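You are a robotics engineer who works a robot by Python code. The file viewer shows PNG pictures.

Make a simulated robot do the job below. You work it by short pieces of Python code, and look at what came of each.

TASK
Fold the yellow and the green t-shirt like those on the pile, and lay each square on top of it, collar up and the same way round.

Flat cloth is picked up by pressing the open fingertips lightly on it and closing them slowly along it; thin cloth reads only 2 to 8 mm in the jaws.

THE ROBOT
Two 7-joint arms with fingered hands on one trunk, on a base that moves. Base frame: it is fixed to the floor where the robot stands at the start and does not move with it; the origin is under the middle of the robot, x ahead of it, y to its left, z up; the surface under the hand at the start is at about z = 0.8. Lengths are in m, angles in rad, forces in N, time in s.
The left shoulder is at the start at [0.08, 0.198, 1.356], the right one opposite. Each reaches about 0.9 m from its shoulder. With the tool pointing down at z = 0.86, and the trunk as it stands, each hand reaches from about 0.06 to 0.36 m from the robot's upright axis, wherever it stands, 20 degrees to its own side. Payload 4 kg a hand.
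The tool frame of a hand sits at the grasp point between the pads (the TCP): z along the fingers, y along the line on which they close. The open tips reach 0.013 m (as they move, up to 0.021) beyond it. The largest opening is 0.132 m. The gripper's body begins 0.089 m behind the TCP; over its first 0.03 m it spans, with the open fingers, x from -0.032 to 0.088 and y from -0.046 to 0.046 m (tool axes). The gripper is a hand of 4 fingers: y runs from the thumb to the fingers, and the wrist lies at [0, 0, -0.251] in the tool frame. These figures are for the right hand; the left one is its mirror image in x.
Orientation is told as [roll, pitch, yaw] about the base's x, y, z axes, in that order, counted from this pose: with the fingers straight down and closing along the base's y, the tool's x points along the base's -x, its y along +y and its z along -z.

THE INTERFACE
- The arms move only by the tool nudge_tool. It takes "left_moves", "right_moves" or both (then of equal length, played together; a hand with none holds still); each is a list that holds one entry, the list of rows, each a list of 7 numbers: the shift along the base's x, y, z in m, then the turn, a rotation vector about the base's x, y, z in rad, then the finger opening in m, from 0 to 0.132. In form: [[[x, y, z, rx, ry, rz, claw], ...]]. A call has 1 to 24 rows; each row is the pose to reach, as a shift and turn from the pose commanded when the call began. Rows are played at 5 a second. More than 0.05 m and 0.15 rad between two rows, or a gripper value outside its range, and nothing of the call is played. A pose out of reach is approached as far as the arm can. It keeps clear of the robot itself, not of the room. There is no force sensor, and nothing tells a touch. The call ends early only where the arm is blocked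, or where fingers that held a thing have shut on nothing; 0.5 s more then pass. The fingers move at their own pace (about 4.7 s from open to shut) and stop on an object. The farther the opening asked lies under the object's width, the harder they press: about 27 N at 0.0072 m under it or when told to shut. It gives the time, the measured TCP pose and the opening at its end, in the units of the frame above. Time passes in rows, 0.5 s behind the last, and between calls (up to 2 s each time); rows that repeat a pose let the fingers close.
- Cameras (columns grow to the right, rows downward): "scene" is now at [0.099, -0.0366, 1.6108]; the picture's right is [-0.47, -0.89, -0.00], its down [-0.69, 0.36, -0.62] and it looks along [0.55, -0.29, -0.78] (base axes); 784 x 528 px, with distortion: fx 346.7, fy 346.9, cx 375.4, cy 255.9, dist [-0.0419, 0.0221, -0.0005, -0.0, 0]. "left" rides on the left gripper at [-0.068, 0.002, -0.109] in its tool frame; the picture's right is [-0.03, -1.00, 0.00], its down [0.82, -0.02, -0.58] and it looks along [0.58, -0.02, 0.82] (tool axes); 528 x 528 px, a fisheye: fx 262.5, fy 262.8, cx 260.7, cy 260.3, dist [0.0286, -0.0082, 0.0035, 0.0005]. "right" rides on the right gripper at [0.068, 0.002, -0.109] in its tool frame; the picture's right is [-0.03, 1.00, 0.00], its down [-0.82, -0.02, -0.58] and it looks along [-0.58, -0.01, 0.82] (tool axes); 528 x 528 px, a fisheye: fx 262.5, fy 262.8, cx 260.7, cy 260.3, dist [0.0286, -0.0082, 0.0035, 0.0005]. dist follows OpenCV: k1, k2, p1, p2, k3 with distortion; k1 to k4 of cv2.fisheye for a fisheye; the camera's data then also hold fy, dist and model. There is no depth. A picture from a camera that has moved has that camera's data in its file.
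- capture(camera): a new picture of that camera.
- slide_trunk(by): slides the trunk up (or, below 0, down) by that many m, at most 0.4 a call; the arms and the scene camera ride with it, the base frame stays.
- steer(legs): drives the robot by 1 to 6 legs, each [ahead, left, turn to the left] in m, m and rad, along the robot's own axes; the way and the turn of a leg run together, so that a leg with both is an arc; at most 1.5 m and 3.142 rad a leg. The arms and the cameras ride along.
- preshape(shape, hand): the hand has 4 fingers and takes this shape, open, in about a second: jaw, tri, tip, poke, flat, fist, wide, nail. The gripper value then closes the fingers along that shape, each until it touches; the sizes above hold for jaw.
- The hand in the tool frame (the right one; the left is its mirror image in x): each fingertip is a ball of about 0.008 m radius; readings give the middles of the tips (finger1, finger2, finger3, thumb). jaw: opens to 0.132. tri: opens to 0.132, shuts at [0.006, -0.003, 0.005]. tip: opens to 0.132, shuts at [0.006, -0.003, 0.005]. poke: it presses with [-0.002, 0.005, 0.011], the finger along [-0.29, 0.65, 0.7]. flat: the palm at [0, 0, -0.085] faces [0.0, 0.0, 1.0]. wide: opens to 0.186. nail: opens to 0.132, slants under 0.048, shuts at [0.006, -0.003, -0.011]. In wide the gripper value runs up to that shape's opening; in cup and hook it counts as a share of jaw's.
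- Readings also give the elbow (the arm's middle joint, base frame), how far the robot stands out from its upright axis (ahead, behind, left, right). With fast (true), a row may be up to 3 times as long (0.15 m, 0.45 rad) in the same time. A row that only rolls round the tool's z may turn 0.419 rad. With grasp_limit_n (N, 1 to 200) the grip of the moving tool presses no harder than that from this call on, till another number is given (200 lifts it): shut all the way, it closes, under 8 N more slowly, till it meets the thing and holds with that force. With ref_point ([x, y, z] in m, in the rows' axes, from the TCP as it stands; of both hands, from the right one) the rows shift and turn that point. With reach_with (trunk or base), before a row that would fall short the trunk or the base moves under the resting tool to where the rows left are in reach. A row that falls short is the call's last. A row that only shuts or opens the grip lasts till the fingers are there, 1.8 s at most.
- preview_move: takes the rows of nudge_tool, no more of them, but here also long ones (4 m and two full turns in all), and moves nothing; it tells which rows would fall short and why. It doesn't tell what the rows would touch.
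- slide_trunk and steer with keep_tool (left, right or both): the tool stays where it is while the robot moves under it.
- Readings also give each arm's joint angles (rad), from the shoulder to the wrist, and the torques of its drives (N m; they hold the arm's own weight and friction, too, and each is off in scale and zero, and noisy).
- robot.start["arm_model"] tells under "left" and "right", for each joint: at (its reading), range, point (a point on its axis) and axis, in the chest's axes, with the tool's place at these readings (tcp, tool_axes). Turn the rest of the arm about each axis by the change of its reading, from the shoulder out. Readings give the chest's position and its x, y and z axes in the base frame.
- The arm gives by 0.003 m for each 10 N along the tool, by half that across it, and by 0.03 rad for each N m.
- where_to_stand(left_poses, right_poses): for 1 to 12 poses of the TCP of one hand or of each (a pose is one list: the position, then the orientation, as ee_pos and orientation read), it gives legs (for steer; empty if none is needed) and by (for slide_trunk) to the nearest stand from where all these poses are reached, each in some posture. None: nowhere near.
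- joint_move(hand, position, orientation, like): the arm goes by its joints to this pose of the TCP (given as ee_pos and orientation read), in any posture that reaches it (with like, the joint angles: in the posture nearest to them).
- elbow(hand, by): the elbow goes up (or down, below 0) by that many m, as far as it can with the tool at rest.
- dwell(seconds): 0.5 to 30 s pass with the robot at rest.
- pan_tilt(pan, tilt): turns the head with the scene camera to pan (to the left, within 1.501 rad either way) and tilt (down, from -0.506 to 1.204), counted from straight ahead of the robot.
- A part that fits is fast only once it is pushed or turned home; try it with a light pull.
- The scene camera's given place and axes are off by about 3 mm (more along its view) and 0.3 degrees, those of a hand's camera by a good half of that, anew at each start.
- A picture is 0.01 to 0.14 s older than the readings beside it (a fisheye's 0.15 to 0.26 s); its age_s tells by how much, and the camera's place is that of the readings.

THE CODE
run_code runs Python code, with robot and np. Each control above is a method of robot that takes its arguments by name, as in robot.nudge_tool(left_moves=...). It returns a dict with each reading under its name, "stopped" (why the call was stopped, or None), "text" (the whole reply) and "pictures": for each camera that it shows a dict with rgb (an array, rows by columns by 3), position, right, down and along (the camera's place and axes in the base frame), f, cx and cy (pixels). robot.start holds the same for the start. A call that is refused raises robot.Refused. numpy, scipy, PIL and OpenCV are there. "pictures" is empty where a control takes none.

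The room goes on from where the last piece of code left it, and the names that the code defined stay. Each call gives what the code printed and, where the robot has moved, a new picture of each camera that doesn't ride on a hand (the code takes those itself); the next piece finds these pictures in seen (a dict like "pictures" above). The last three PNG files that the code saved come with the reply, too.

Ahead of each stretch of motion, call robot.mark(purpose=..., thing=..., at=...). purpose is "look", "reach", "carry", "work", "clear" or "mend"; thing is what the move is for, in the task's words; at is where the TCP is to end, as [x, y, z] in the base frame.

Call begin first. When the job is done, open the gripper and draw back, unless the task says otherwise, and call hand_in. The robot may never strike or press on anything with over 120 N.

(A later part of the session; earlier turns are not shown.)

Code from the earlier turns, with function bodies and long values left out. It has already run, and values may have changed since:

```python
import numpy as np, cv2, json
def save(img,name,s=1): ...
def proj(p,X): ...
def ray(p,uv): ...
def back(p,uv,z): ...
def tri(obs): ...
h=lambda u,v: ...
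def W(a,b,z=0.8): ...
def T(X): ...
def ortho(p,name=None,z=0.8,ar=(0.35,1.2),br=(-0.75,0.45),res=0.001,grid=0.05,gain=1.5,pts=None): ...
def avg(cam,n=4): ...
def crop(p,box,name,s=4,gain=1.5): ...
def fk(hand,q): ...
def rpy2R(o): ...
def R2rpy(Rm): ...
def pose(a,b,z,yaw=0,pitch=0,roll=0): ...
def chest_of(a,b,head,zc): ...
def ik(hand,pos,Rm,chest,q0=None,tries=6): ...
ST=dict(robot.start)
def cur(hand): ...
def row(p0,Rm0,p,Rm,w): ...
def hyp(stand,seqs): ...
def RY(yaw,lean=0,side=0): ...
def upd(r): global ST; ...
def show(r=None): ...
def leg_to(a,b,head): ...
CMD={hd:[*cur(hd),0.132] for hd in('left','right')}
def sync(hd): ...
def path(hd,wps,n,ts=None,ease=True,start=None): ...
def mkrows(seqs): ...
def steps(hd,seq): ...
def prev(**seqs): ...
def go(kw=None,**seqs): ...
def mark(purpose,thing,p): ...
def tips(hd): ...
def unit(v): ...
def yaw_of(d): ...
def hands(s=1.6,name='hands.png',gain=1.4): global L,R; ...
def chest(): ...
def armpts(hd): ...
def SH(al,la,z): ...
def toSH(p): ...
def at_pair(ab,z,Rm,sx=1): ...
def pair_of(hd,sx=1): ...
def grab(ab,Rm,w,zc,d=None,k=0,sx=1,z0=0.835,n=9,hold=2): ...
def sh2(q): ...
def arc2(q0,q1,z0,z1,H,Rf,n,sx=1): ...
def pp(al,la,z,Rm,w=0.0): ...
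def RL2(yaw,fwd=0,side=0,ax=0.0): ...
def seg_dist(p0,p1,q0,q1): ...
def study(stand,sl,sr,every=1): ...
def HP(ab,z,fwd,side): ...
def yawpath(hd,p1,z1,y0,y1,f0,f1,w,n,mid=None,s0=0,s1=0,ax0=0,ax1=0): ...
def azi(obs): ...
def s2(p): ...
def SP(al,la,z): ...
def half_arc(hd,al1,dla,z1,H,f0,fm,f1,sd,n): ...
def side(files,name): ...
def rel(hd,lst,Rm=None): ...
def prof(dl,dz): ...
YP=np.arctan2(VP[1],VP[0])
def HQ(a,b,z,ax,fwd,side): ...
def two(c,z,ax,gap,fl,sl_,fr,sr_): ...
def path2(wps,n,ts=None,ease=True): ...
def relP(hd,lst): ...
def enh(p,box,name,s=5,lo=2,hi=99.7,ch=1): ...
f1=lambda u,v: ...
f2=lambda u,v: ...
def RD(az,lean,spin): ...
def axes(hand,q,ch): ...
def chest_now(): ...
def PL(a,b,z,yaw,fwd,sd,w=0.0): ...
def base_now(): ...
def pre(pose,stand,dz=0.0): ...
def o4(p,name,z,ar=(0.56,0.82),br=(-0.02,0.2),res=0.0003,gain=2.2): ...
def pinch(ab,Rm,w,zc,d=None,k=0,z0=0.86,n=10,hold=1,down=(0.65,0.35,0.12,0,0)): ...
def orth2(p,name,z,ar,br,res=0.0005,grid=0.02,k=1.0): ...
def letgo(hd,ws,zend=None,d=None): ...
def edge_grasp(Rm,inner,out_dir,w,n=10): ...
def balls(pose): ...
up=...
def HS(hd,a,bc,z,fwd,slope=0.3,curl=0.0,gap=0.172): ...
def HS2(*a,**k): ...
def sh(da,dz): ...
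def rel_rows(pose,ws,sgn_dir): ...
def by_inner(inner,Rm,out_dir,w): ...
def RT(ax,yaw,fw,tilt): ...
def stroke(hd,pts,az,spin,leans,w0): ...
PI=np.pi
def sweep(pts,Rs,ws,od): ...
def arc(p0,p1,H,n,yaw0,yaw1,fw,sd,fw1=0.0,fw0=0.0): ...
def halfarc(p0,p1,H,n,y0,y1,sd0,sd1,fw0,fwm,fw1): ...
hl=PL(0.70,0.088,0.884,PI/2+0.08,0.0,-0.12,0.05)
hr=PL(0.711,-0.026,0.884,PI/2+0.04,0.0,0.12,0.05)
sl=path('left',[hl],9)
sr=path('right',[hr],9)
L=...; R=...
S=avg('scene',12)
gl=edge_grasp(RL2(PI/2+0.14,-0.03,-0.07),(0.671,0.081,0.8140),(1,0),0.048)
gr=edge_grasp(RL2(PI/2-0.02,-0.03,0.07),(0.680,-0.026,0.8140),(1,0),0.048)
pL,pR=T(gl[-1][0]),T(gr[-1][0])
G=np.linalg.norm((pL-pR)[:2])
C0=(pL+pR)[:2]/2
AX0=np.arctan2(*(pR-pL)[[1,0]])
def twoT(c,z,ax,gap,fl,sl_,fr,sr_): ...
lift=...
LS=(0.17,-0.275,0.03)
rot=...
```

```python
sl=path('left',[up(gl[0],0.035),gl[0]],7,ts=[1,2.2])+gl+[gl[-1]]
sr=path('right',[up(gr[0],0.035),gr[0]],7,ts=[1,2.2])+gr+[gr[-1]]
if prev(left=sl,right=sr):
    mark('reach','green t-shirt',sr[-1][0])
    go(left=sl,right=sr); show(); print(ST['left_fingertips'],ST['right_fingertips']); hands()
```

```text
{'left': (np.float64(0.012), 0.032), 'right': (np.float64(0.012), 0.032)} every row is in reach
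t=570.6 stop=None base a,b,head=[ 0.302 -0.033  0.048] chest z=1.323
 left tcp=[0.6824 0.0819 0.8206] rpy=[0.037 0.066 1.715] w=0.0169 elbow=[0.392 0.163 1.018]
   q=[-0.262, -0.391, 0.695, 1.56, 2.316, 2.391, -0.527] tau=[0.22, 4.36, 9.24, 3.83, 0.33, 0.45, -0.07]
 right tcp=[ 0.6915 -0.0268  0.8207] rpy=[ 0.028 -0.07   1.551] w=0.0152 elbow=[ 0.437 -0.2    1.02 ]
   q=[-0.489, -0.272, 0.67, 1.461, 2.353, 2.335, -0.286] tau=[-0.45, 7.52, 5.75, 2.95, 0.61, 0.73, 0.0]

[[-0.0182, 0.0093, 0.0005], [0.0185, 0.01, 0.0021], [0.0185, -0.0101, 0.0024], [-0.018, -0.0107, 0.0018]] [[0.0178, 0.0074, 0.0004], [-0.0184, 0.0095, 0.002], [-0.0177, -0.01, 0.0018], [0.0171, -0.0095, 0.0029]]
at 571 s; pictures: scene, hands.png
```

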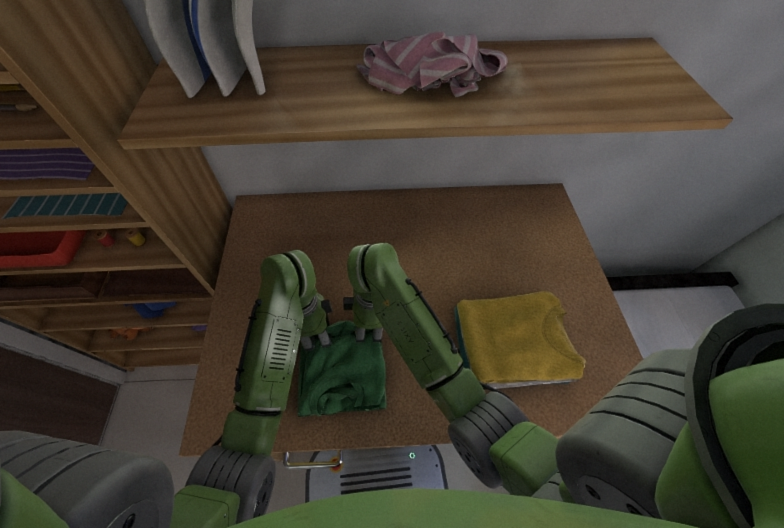

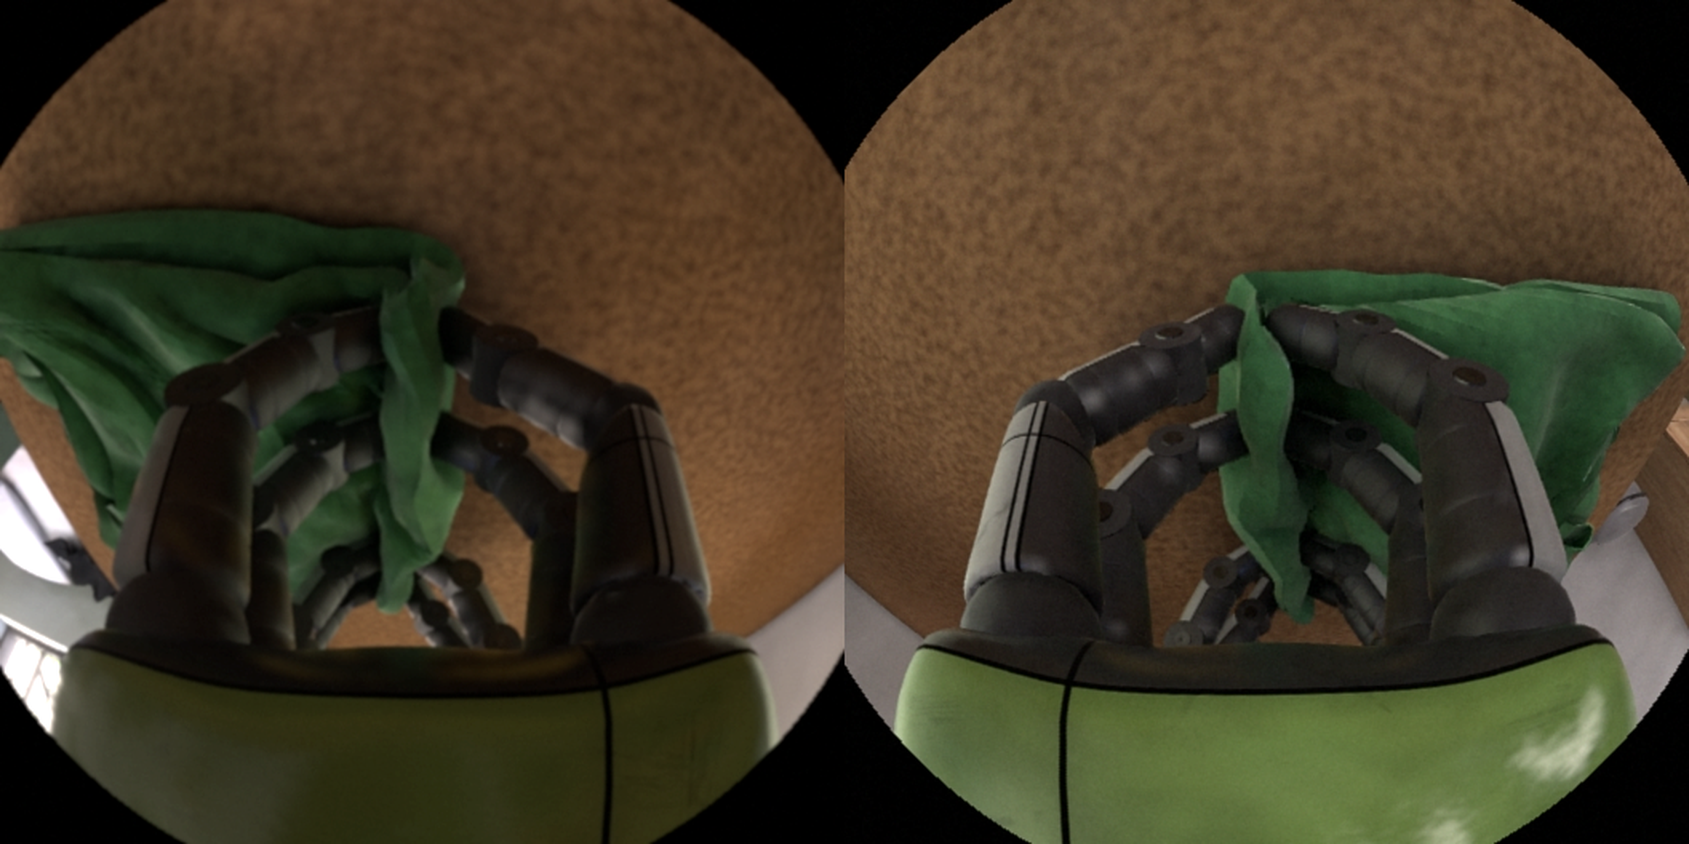

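```python
wps=[twoT((0.68,0.028),0.875,AX0,G,0.05,-0.12,0.05,0.12),twoT((0.675,0.015),0.95,AX0+0.08,G,0.2,-0.2,0.2,0.2),twoT((0.70,-0.02),1.03,-1.2,G,0.35,-0.26,0.3,0.25)]
sl,sr=path2(wps,16,[1,2.2,3.6])
if prev(left=sl,right=sr):
    mark('carry','green t-shirt',sr[-1][0]+[0,0,0.085])
    if go(left=sl,right=sr):
        r=upd(robot.slide_trunk(by=0.085)); print(r['stopped']); sync('left'); sync('right')
    show(); hands()
    S=avg('scene',4); enh(S,(280,200,420,400),'c1.png',5)
```

```text
{'left': (np.float64(0.019), 0.049), 'right': (np.float64(0.019), 0.046)} every row is in reach
None
t=576.4 stop=None base a,b,head=[ 0.302 -0.033  0.048] chest z=1.403
 left tcp=[0.6798 0.0301 1.1141] rpy=[-0.241  0.365  1.897] w=0.0150 elbow=[0.37  0.168 1.145]
   q=[-0.37, -0.716, 1.197, 1.906, 2.232, 2.588, -0.278] tau=[0.72, 4.5, 12.47, 4.61, 0.06, -0.14, -0.03]
 right tcp=[ 0.7203 -0.0715  1.1146] rpy=[-0.368 -0.122  1.961] w=0.0148 elbow=[ 0.418 -0.218  1.161]
   q=[-0.305, -0.663, 1.325, 1.679, 2.222, 2.59, -0.991] tau=[0.79, 6.95, 8.47, 3.57, 0.18, 0.03, -0.08]
at 581 s; pictures: scene, hands.png, c1.png
```

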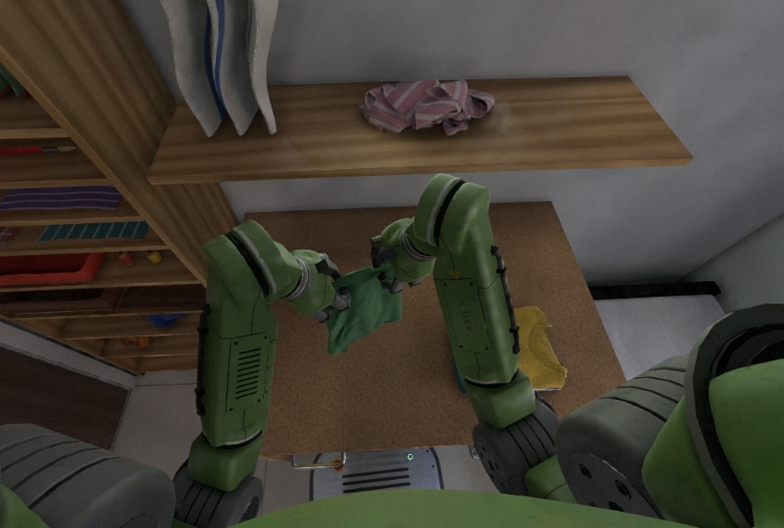

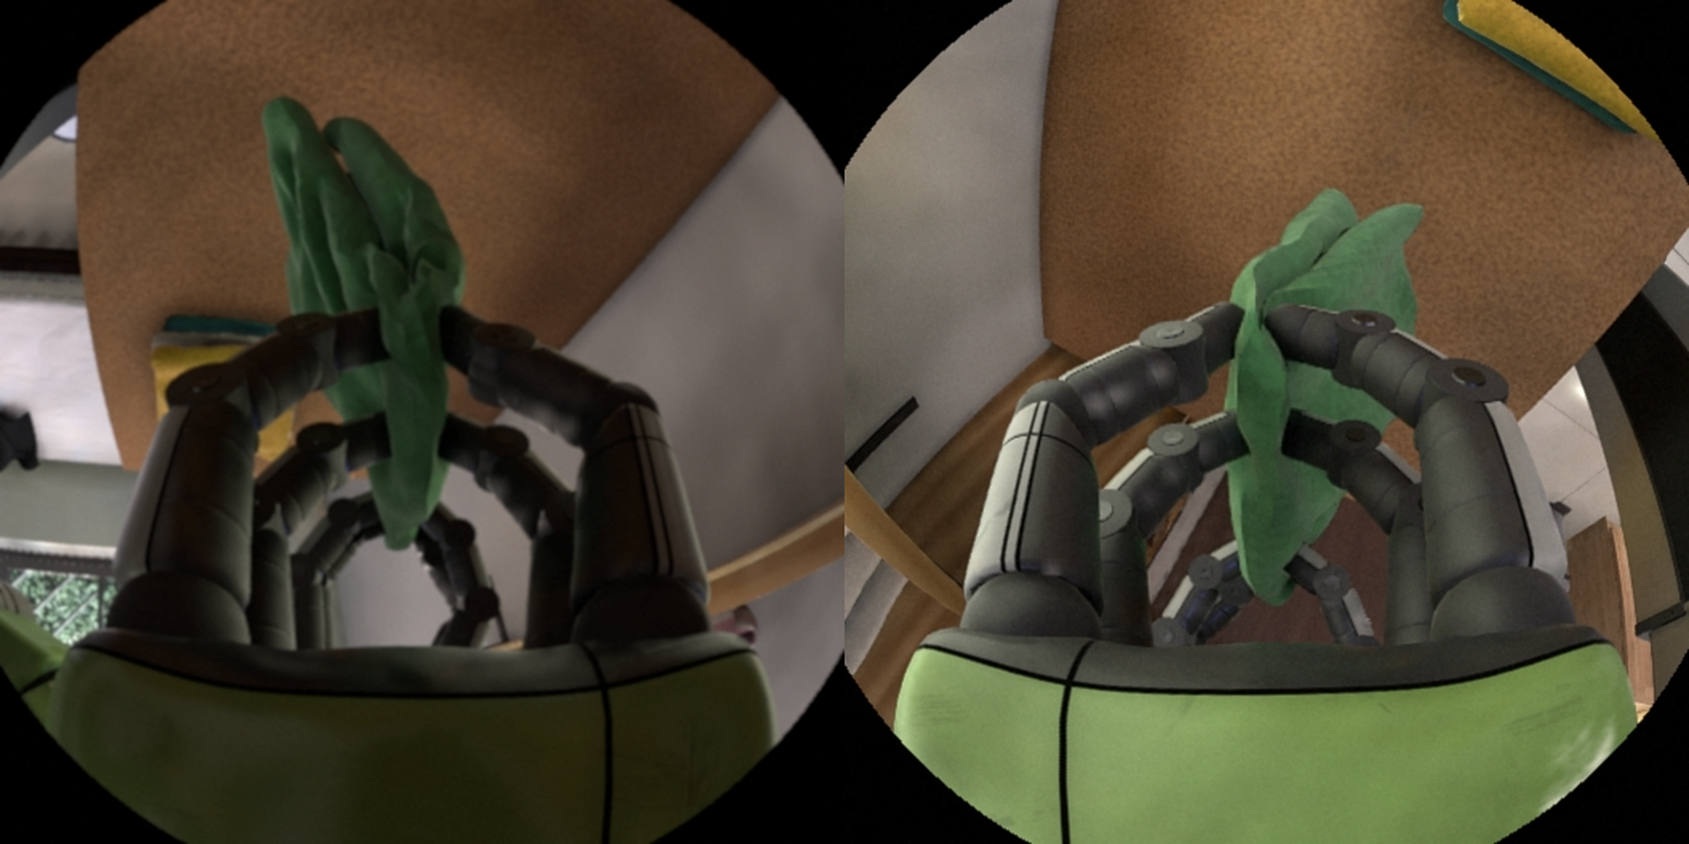

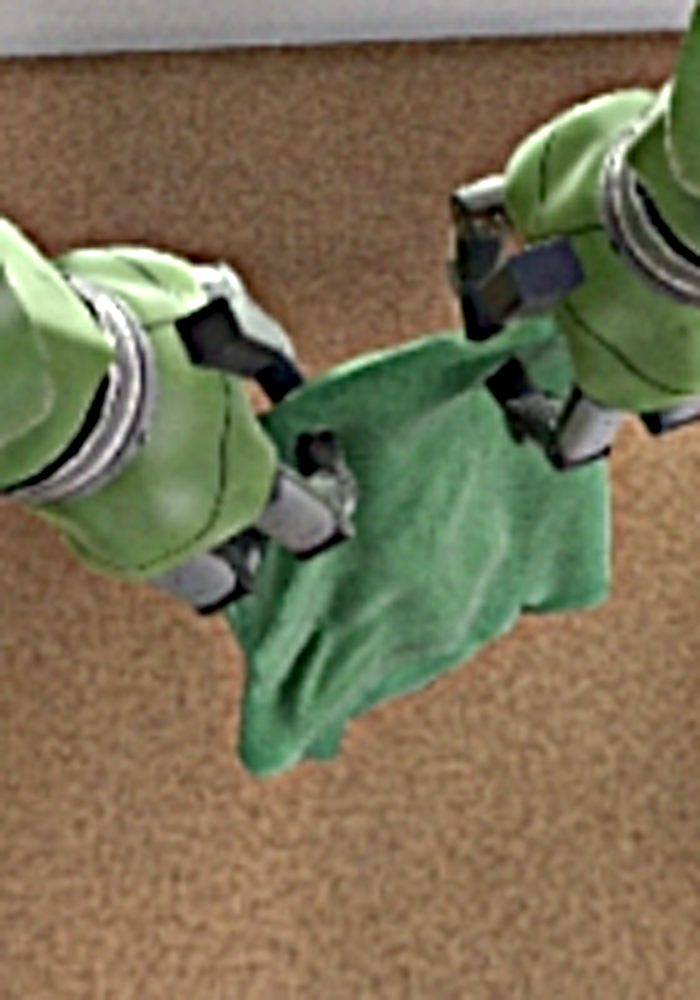

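```python
for nm,obs in[('left shoulder',[(S,(332,354)),(L,(283/1.6,98/1.6))]),('right shoulder',[(S,(401.6,320)),(R,((1421-844)/1.6,206/1.6))]),('left neck/hem',[(S,(346,351.5)),(L,(340/1.6,118/1.6))])]:
    X,e=tri(obs); print(nm,np.round(T(X),3),e)
enh(L,(150,50,320,290),'c2.png',5); enh(R,(220,100,380,340),'c3.png',5)
```

```text
left shoulder [0.63  0.049 0.904] [array([-0.8,  1.1]), array([1.6, 2.2])]
right shoulder [ 0.691 -0.106  0.937] [array([-0.6, -0.4]), array([ 1.4, -0.7])]
left neck/hem [0.679 0.022 0.788] [array([ 1.1, -2.6]), array([-3.4, -3.2])]
at 581 s; pictures: c2.png, c3.png
```

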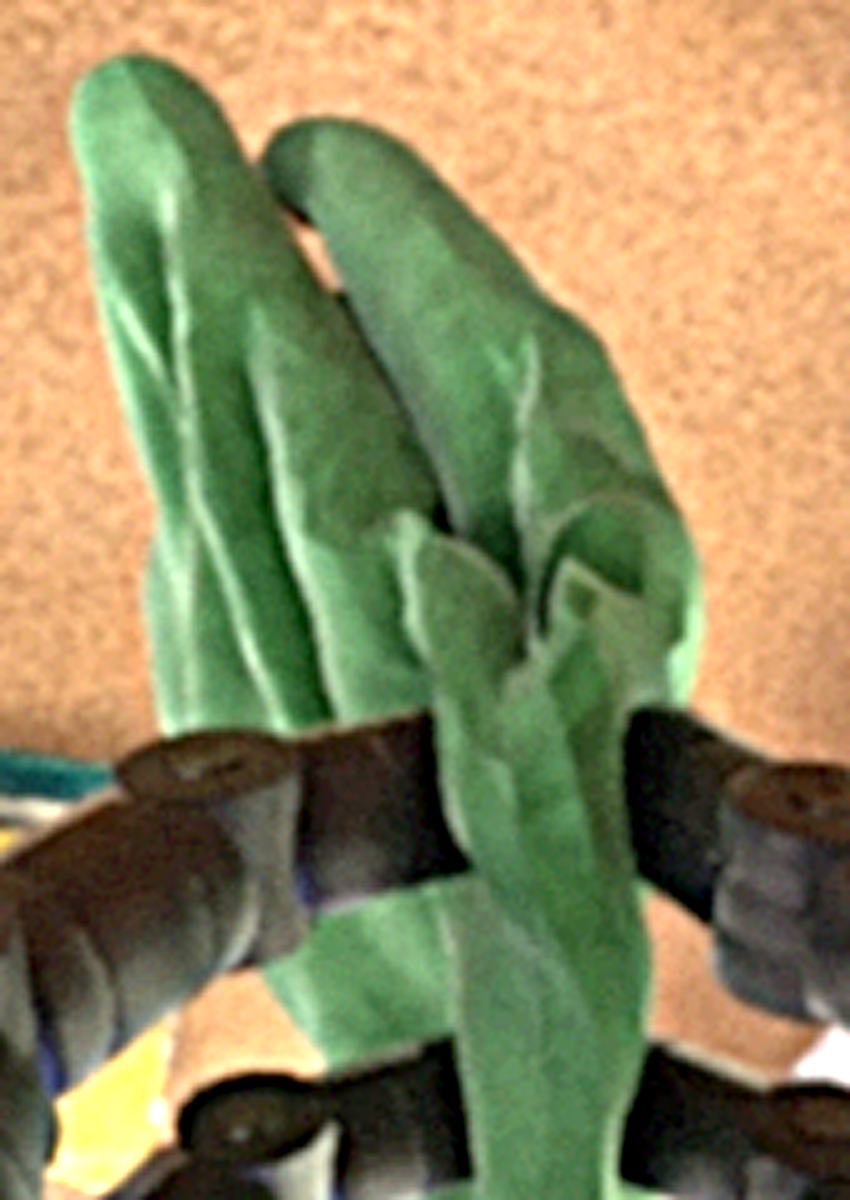

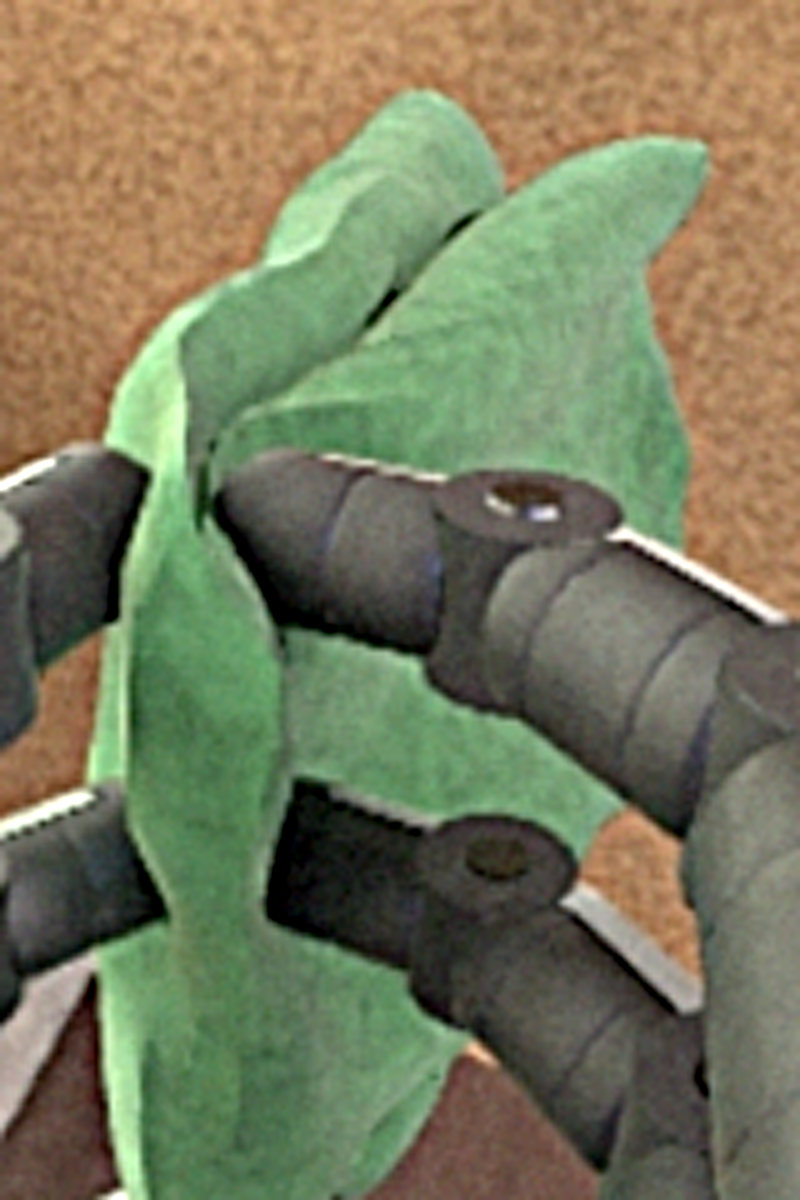

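```python
LS=(0.168,-0.277,0.07)
mark('carry','green t-shirt',W(0.64,-0.457,1.11))
r=upd(robot.steer(legs=[leg_to(*LS)])); print(r['stopped']); sync('left'); sync('right'); show()
cL,cR=T(CMD['left'][0]),T(CMD['right'][0]); c0=(cL+cR)[:2]/2; print(c0,np.arctan2(*(cR-cL)[[1,0]]))
wps=[twoT(c0*0.45+0.55*np.array([0.64,-0.45]),1.113,-0.55,G,0.27,-0.37,0.22,0.25),twoT((0.64,-0.45),1.108,YP,G,0.22,-0.45,0.12,0.25)]
sl,sr=path2(wps,16,[1,2])
study((*base_now(),1.403),sl,sr,every=3)
if r['stopped'] is None and prev(left=sl,right=sr):
    go(left=sl,right=sr); show(); hands()
    S=avg('scene',4); enh(S,(320,200,500,400),'c1.png',5)
```

```text
None
t=584.4 stop=None base a,b,head=[ 0.173 -0.272  0.077] chest z=1.403
 left tcp=[ 0.5448 -0.2004  1.1152] rpy=[-0.241  0.363  1.925] w=0.0150 elbow=[ 0.233 -0.07   1.145]
   q=[-0.374, -0.717, 1.203, 1.904, 2.229, 2.592, -0.279] tau=[1.15, 5.71, 11.9, 4.86, 0.11, -0.28, -0.03]
 right tcp=[ 0.5883 -0.3004  1.1152] rpy=[-0.37  -0.124  1.989] w=0.0148 elbow=[ 0.291 -0.453  1.161]
   q=[-0.305, -0.665, 1.326, 1.679, 2.222, 2.592, -0.991] tau=[0.93, 8.53, 8.53, 3.75, 0.39, -0.06, 0.04]

[ 0.56654081 -0.25036171] -1.160199372737176
0 l e=0.000 wrist=[ 0.46 -0.15  1.34] q=[-0.4 -0.7  1.2  1.9  2.2  2.6 -0.2] | r e=0.000 wrist=[ 0.52 -0.37  1.35] q=[-0.3 -0.7  1.3  1.7  2.2  2.6 -1.1] gap 0.133
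3 l e=0.000 wrist=[ 0.47 -0.18  1.34] q=[-0.5 -0.6  1.1  1.8  2.2  2.7  0.1] | r e=0.000 wrist=[ 0.55 -0.4   1.35] q=[-0.1 -0.7  1.4  1.5  2.3  2.6 -1.4] gap 0.132
6 l e=0.000 wrist=[ 0.49 -0.23  1.34] q=[-0.6 -0.3  1.   1.8  2.2  2.7  0.4] | r e=0.000 wrist=[ 0.59 -0.44  1.35] q=[ 0.  -0.6  1.5  1.3  2.4  2.6 -1.8] gap 0.131
9 l e=0.000 wrist=[ 0.51 -0.28  1.34] q=[-0.7 -0.1  0.8  1.8  2.2  2.6  0.9] | r e=0.000 wrist=[ 0.62 -0.47  1.35] q=[ 0.1 -0.5  1.6  1.1  2.4  2.6 -2.2] gap 0.126
12 l e=0.000 wrist=[ 0.52 -0.32  1.33] q=[-0.8  0.1  0.6  1.7  2.3  2.5  1.3] | r e=0.000 wrist=[ 0.65 -0.5   1.35] q=[ 0.2 -0.4  1.6  0.9  2.4  2.6 -2.5] gap 0.122
15 l e=0.000 wrist=[ 0.53 -0.34  1.33] q=[-0.8  0.2  0.5  1.7  2.4  2.4  1.5] | r e=0.000 wrist=[ 0.67 -0.51  1.35] q=[ 0.2 -0.3  1.6  0.8  2.4  2.6 -2.7] gap 0.118
{'left': (np.float64(0.021), 0.107), 'right': (np.float64(0.016), 0.1)} every row is in reach
t=589.0 stop=None base a,b,head=[ 0.173 -0.272  0.077] chest z=1.402
 left tcp=[ 0.586  -0.4513  1.1072] rpy=[0.466 0.195 3.232] w=0.0148 elbow=[ 0.351 -0.177  1.14 ]
   q=[-0.822, 0.098, 0.675, 1.574, 2.428, 2.381, 1.557] tau=[0.96, 13.44, 13.21, 5.38, 0.35, -0.27, 0.14]
 right tcp=[ 0.6953 -0.4462  1.1077] rpy=[-0.246  0.136  3.167] w=0.0146 elbow=[ 0.384 -0.477  1.223]
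   q=[0.188, -0.307, 1.552, 0.873, 2.314, 2.663, -2.705] tau=[0.4, 15.09, 9.75, 4.79, 0.57, 0.24, -0.04]
at 591 s; pictures: scene, hands.png, c1.png
```

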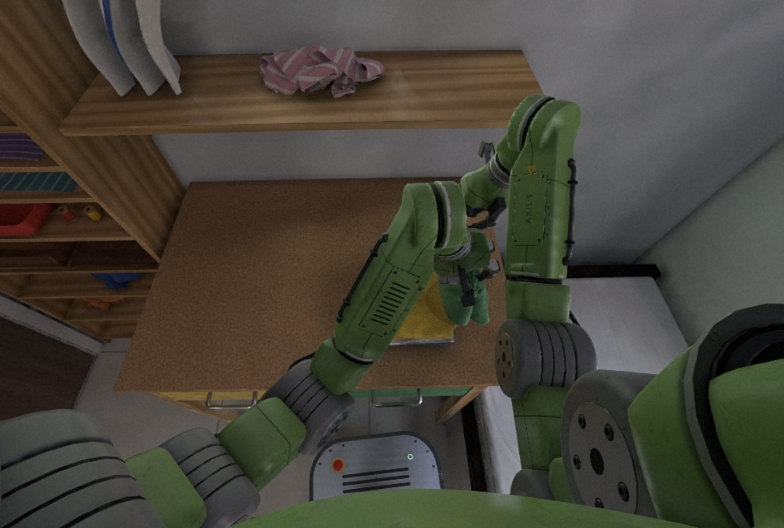

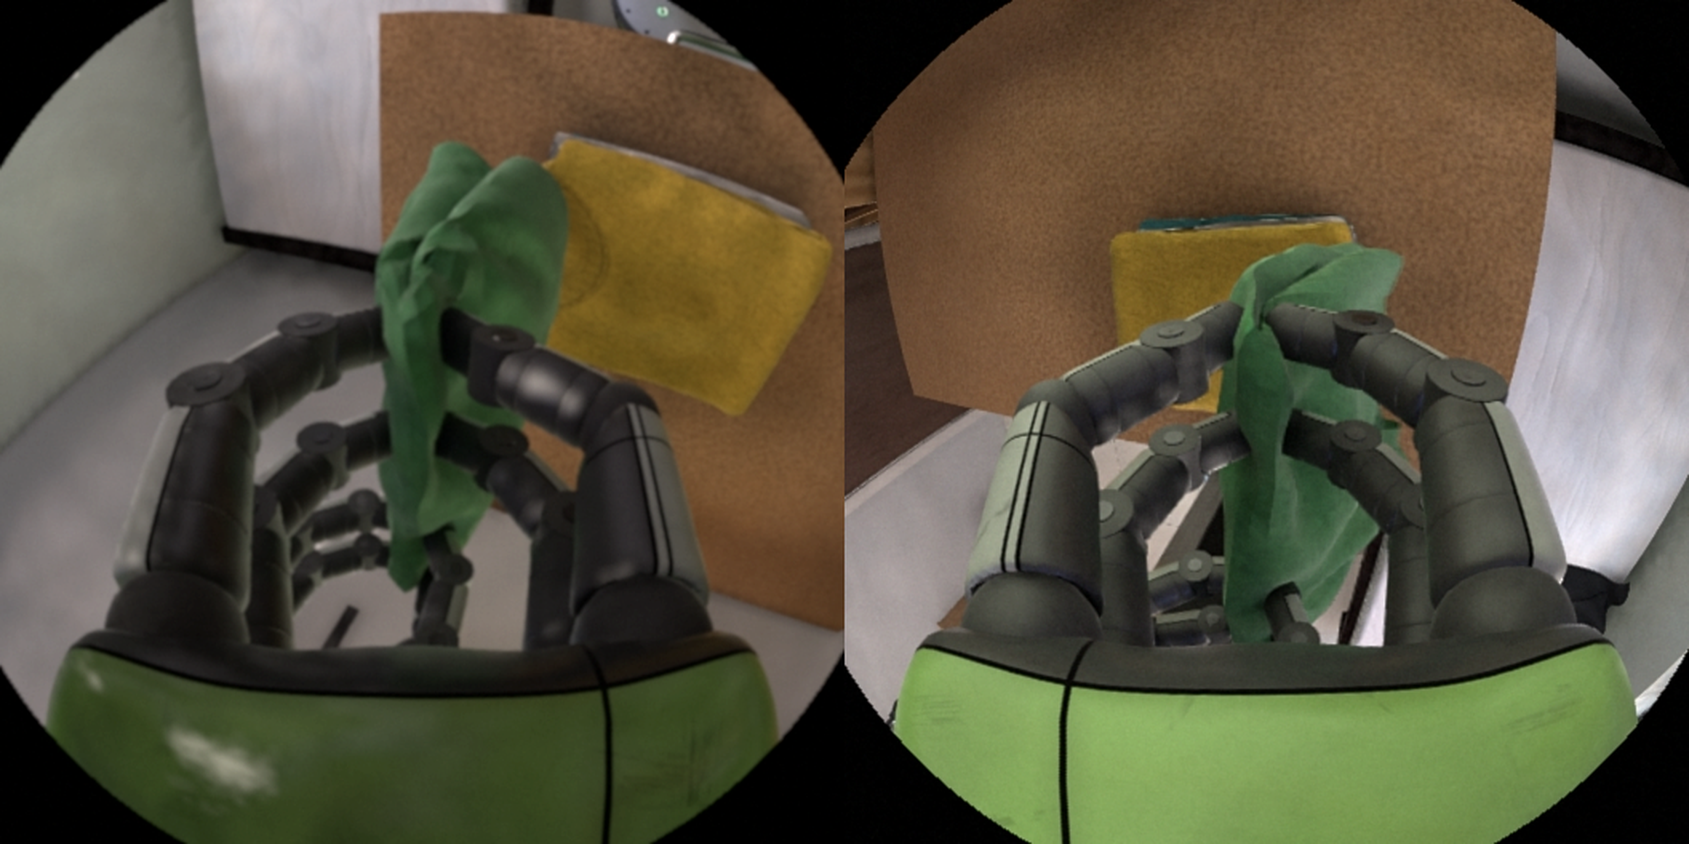

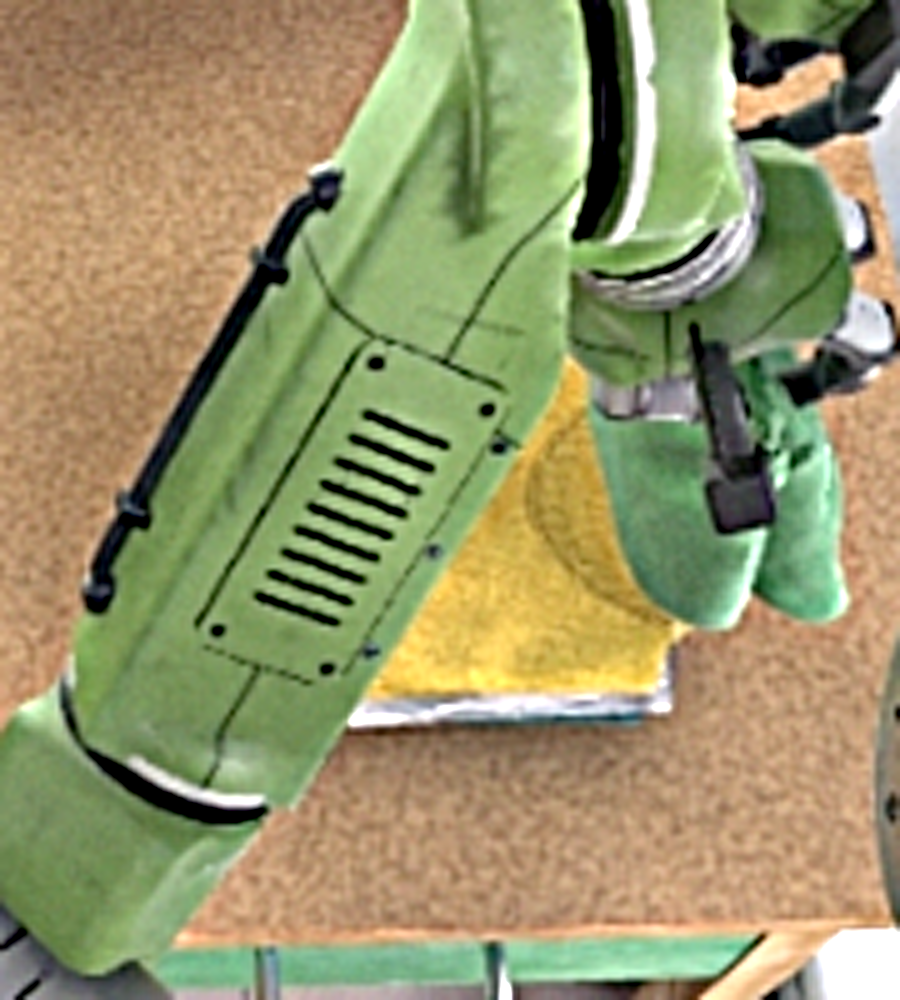

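```python
L=avg('left',3); R=avg('right',3)
for nm,obs in[('near shoulder',[(S,(320+825/5,200+620/5)),(L,(448/1.6,143/1.6))]),('near hem',[(S,(320+718/5,200+628/5)),(L,(520/1.6,157/1.6))])]:
    X,e=tri(obs); print(nm,np.round(T(X),3),e)
for z in(0.89,0.91,0.93):
    print(z,'near',np.round(T(back(L,[(448/1.6,143/1.6),(520/1.6,157/1.6)],z)),3).tolist(),'far',np.round(T(back(R,[((1401-844)/1.6,254/1.6),((1350-844)/1.6,244/1.6),((1397-844)/1.6,424/1.6)],z)),3).tolist())
ortho(R,'o2.png',z=0.848,ar=(0.5,0.82),br=(-0.58,-0.2),res=0.0005,grid=0.02)
ortho(L,'o3.png',z=0.848,ar=(0.5,0.82),br=(-0.58,-0.2),res=0.0005,grid=0.02)
side(['o2.png','o3.png'],'o4.png')
```

```text
near shoulder [ 0.549 -0.519  0.93 ] [array([-0.2,  0.1]), array([-0.6,  0.1])]
near hem [ 0.554 -0.476  0.912] [array([-0.3, -0. ]), array([-0.6, -0.3])]
0.89 near [[0.557, -0.535, 0.89], [0.558, -0.481, 0.89]] far [[0.724, -0.5, 0.89], [0.727, -0.461, 0.89], [0.58, -0.518, 0.89]]
0.91 near [[0.553, -0.527, 0.91], [0.554, -0.476, 0.91]] far [[0.725, -0.499, 0.91], [0.728, -0.461, 0.91], [0.59, -0.516, 0.91]]
0.93 near [[0.548, -0.519, 0.93], [0.55, -0.471, 0.93]] far [[0.727, -0.497, 0.93], [0.73, -0.462, 0.93], [0.6, -0.513, 0.93]]
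at 591 s; pictures: o4.png
```

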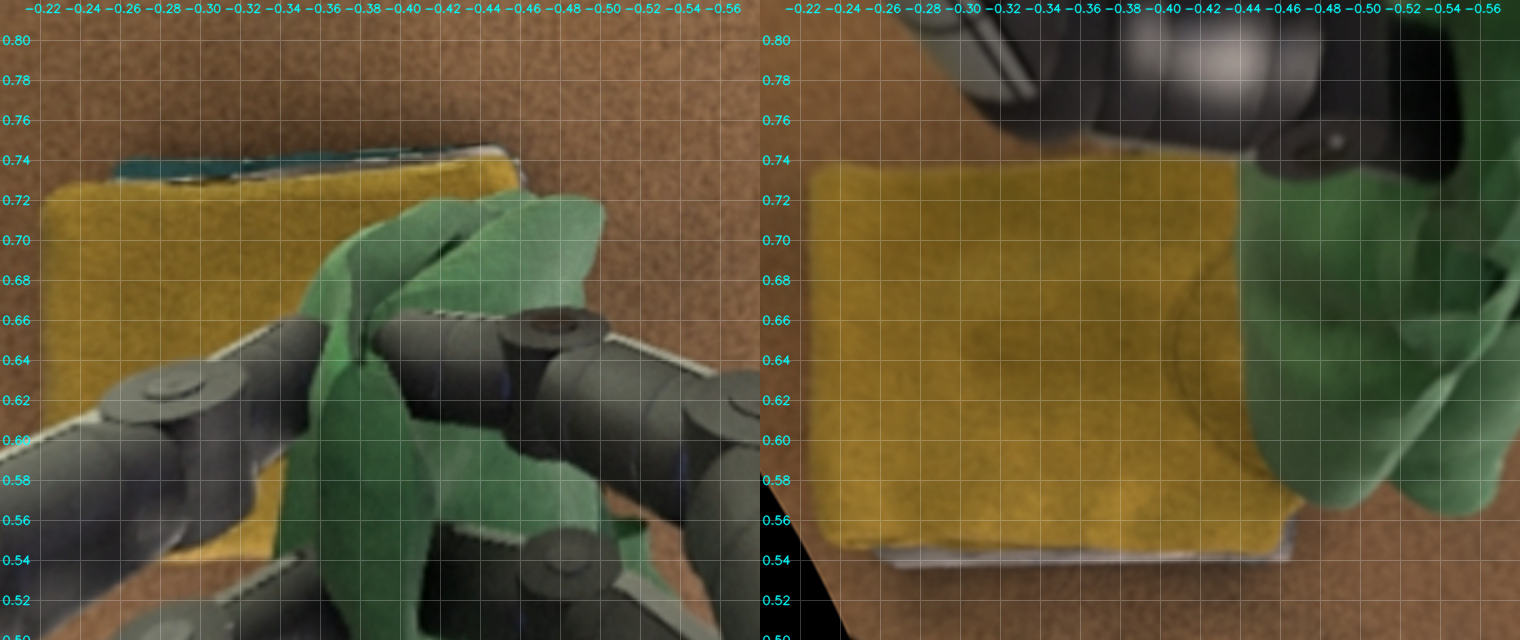

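```python
b0,b1,z0_,z1_=-0.434,-0.275,1.043,0.888
wps=[two((0.640,b0-0.002),1.075,YP,G,0.21,-0.44,0.12,0.24),two((0.640,b0),z0_,YP,G,0.2,-0.42,0.1,0.23)]
ts=[0.035,0.07]; pe=1.4; pr=np.array([b0,z0_])
for u in(0.15,0.3,0.5,0.7,0.85,1.0):
    x=u**(1/pe);y=(1-u)**(1/pe)
    q=np.array([b0+(b1-b0)*x,z1_+(z0_-z1_)*y]);ts.append(ts[-1]+np.linalg.norm(q-pr));pr=q
    wps.append(two((0.640-0.002*x,q[0]),q[1],YP,G,0.2-0.03*u,-0.42+0.25*u,0.1-0.13*u,0.23-0.08*u))
sl,sr=path2(wps,24,ts)
study((*base_now(),1.402),sl,sr,every=4)
if prev(left=sl,right=sr):
    mark('carry','green t-shirt',sr[-1][0])
    go(left=sl,right=sr);show();hands()
    orth2(R,'o2.png',0.87,(0.5,0.8),(-0.54,-0.18),res=0.0005,grid=0.02)
    orth2(L,'o3.png',0.87,(0.5,0.8),(-0.54,-0.18),res=0.0005,grid=0.02);side(['o2.png','o3.png'],'o4.png')
    S=avg('scene');orth2(S,'o1.png',0.87,(0.5,0.8),(-0.54,-0.18),res=0.0005,grid=0.02)
```

```text
0 l e=0.000 wrist=[ 0.53 -0.34  1.32] q=[-0.8  0.1  0.7  1.6  2.4  2.4  1.6] | r e=0.000 wrist=[ 0.67 -0.51  1.34] q=[ 0.2 -0.3  1.5  0.9  2.3  2.7 -2.7] gap 0.118
4 l e=0.000 wrist=[ 0.53 -0.34  1.29] q=[-0.8  0.   0.6  1.6  2.5  2.3  1.6] | r e=0.000 wrist=[ 0.67 -0.49  1.31] q=[ 0.2 -0.3  1.4  0.9  2.4  2.5 -2.6] gap 0.119
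8 l e=0.000 wrist=[ 0.53 -0.31  1.26] q=[-0.8 -0.   0.6  1.6  2.5  2.2  1.6] | r e=0.000 wrist=[ 0.68 -0.46  1.28] q=[ 0.1 -0.3  1.3  1.   2.4  2.4 -2.5] gap 0.119
12 l e=0.000 wrist=[ 0.53 -0.28  1.23] q=[-0.7 -0.1  0.6  1.7  2.5  2.2  1.5] | r e=0.000 wrist=[ 0.68 -0.4   1.24] q=[-0.1 -0.2  1.2  1.   2.5  2.3 -2.3] gap 0.119
16 l e=0.000 wrist=[ 0.54 -0.25  1.19] q=[-0.6 -0.2  0.5  1.7  2.5  2.2  1.4] | r e=0.000 wrist=[ 0.69 -0.35  1.2 ] q=[-0.2 -0.1  1.   0.9  2.5  2.2 -2.1] gap 0.120
20 l e=0.000 wrist=[ 0.54 -0.24  1.15] q=[-0.6 -0.2  0.5  1.6  2.5  2.   1.5] | r e=0.000 wrist=[ 0.7  -0.32  1.16] q=[-0.2 -0.   0.9  0.9  2.6  2.1 -2. ] gap 0.120
{'left': (np.float64(0.018), 0.021), 'right': (np.float64(0.018), 0.012)} every row is in reach
t=596.4 stop=None base a,b,head=[ 0.173 -0.272  0.077] chest z=1.402
 left tcp=[ 0.5843 -0.2756  0.8874] rpy=[0.175 0.173 3.206] w=0.0146 elbow=[ 0.271 -0.089  1.08 ]
   q=[-0.578, -0.164, 0.372, 1.651, 2.546, 1.979, 1.477] tau=[0.63, 8.65, 10.95, 5.39, 0.17, -0.19, 0.1]
 right tcp=[ 0.6938 -0.27    0.8876] rpy=[-0.152 -0.028  3.186] w=0.0144 elbow=[ 0.411 -0.411  1.145]
   q=[-0.265, 0.052, 0.761, 0.848, 2.625, 2.012, -1.927] tau=[0.49, 17.29, 9.63, 5.09, 0.57, 0.17, 0.03]
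at 597 s; pictures: scene, hands.png, o4.png, o1.png
```

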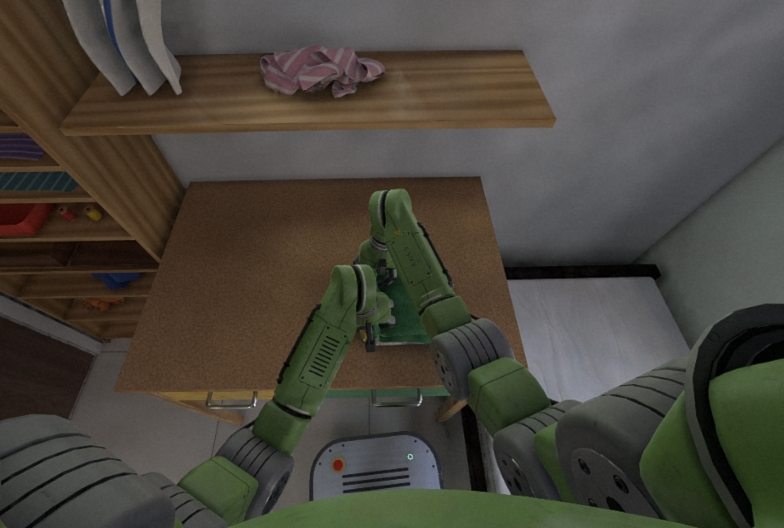

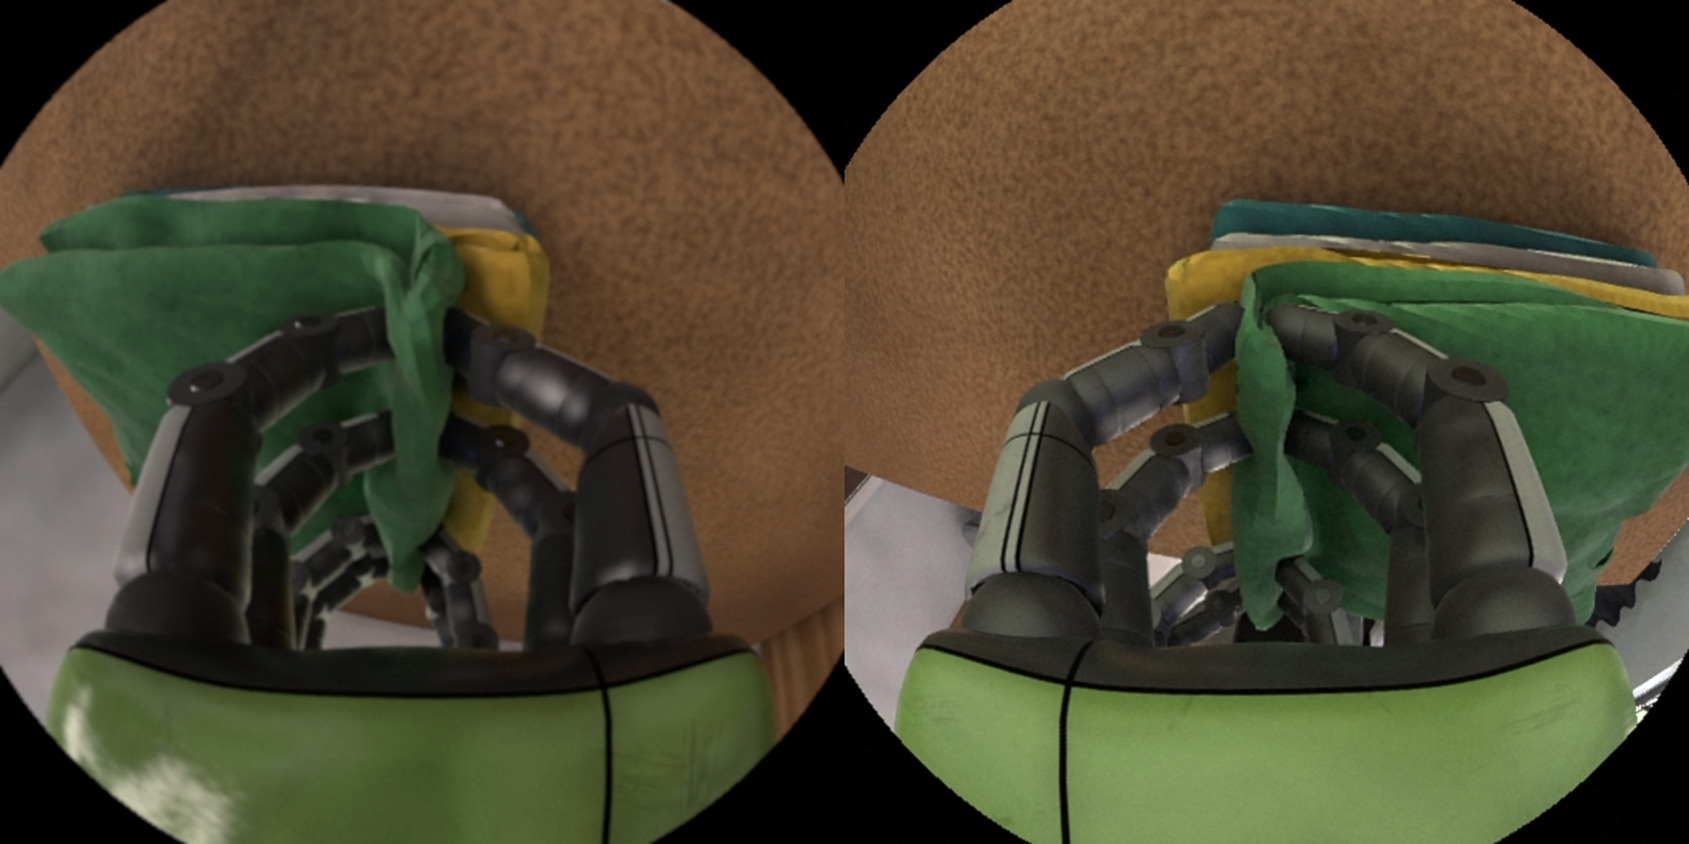

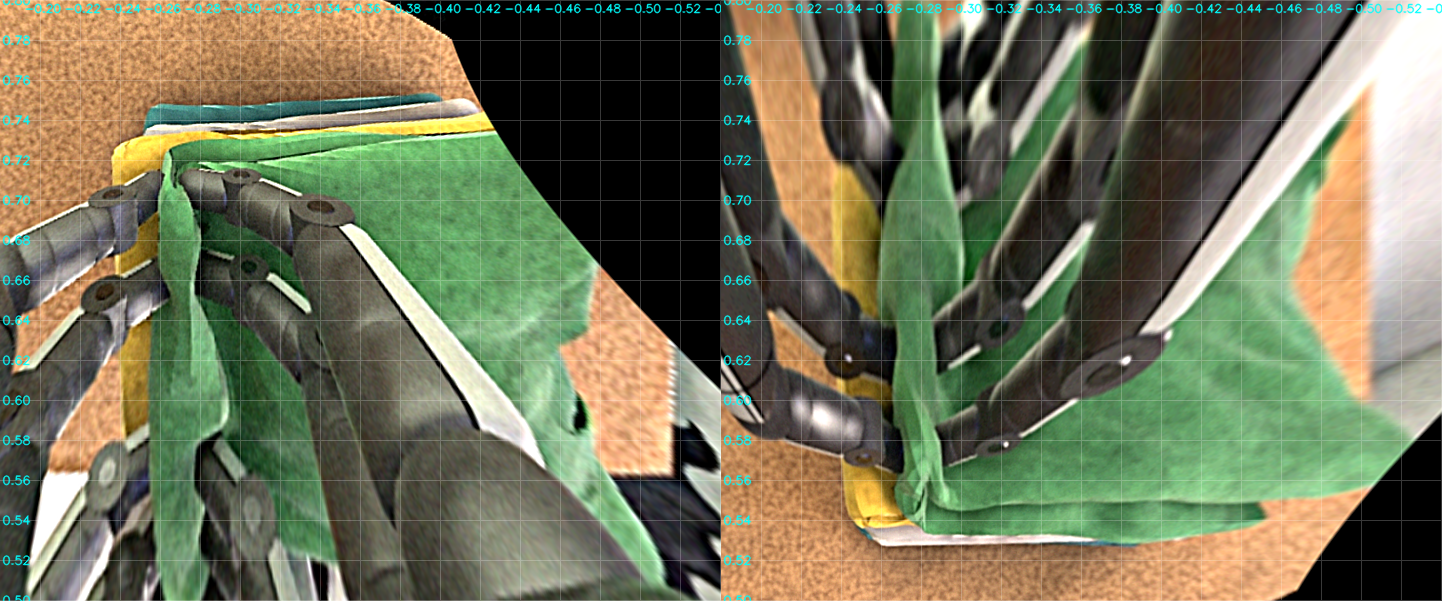

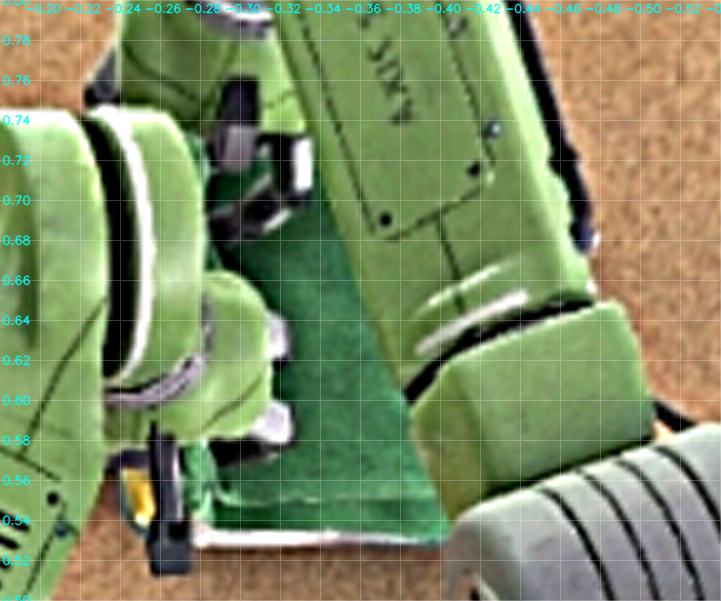

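```python
pf=[(0.004,0,0,0.018),(0.008,0,0,0.022),(0.011,0,0,0.027),(0.014,0,0.001,0.032),(0.017,0,0.002,0.037),(0.021,0,0.003,0.042),(0.025,0,0.004,0.046),(0.031,0,0.005,0.05),(0.038,0,0.007,0.05),(0.046,0,0.011,0.05),(0.055,0,0.018,0.05),(0.066,0,0.029,0.05),(0.079,0,0.042,0.05),(0.093,0,0.054,0.05),(0.103,0,0.062,0.05),(0.108,0,0.066,0.05)]
sl,sr=relP('left',pf),relP('right',pf)
if prev(left=sl,right=sr):
    mark('clear','green t-shirt',sr[-1][0])
    go(left=sl,right=sr);show();hands()
    orth2(R,'o2.png',0.88,(0.5,0.8),(-0.54,-0.18),res=0.0005,grid=0.02)
    orth2(L,'o3.png',0.88,(0.5,0.8),(-0.54,-0.18),res=0.0005,grid=0.02);side(['o2.png','o3.png'],'o4.png')
    S=avg('scene',6);orth2(S,'o1.png',0.88,(0.5,0.8),(-0.54,-0.18),res=0.0005,grid=0.02)
```

```text
{'left': (np.float64(0.018), 0.0), 'right': (np.float64(0.018), 0.0)} every row is in reach
t=601.4 stop=None base a,b,head=[ 0.173 -0.272  0.077] chest z=1.402
 left tcp=[ 0.5789 -0.1674  0.9536] rpy=[0.175 0.173 3.207] w=0.0493 elbow=[ 0.25  -0.073  1.089]
   q=[-0.271, -0.349, 0.579, 1.82, 2.414, 2.325, 1.004] tau=[0.66, 6.97, 11.33, 5.37, 0.2, -0.14, -0.03]
 right tcp=[ 0.6881 -0.1627  0.9539] rpy=[-0.15  -0.026  3.188] w=0.0489 elbow=[ 0.433 -0.361  1.177]
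   q=[-0.469, 0.22, 0.777, 0.775, 2.553, 2.131, -1.777] tau=[1.28, 20.85, 10.03, 4.96, 0.27, 0.23, 0.03]
at 601 s; pictures: scene, hands.png, o4.png, o1.png
```

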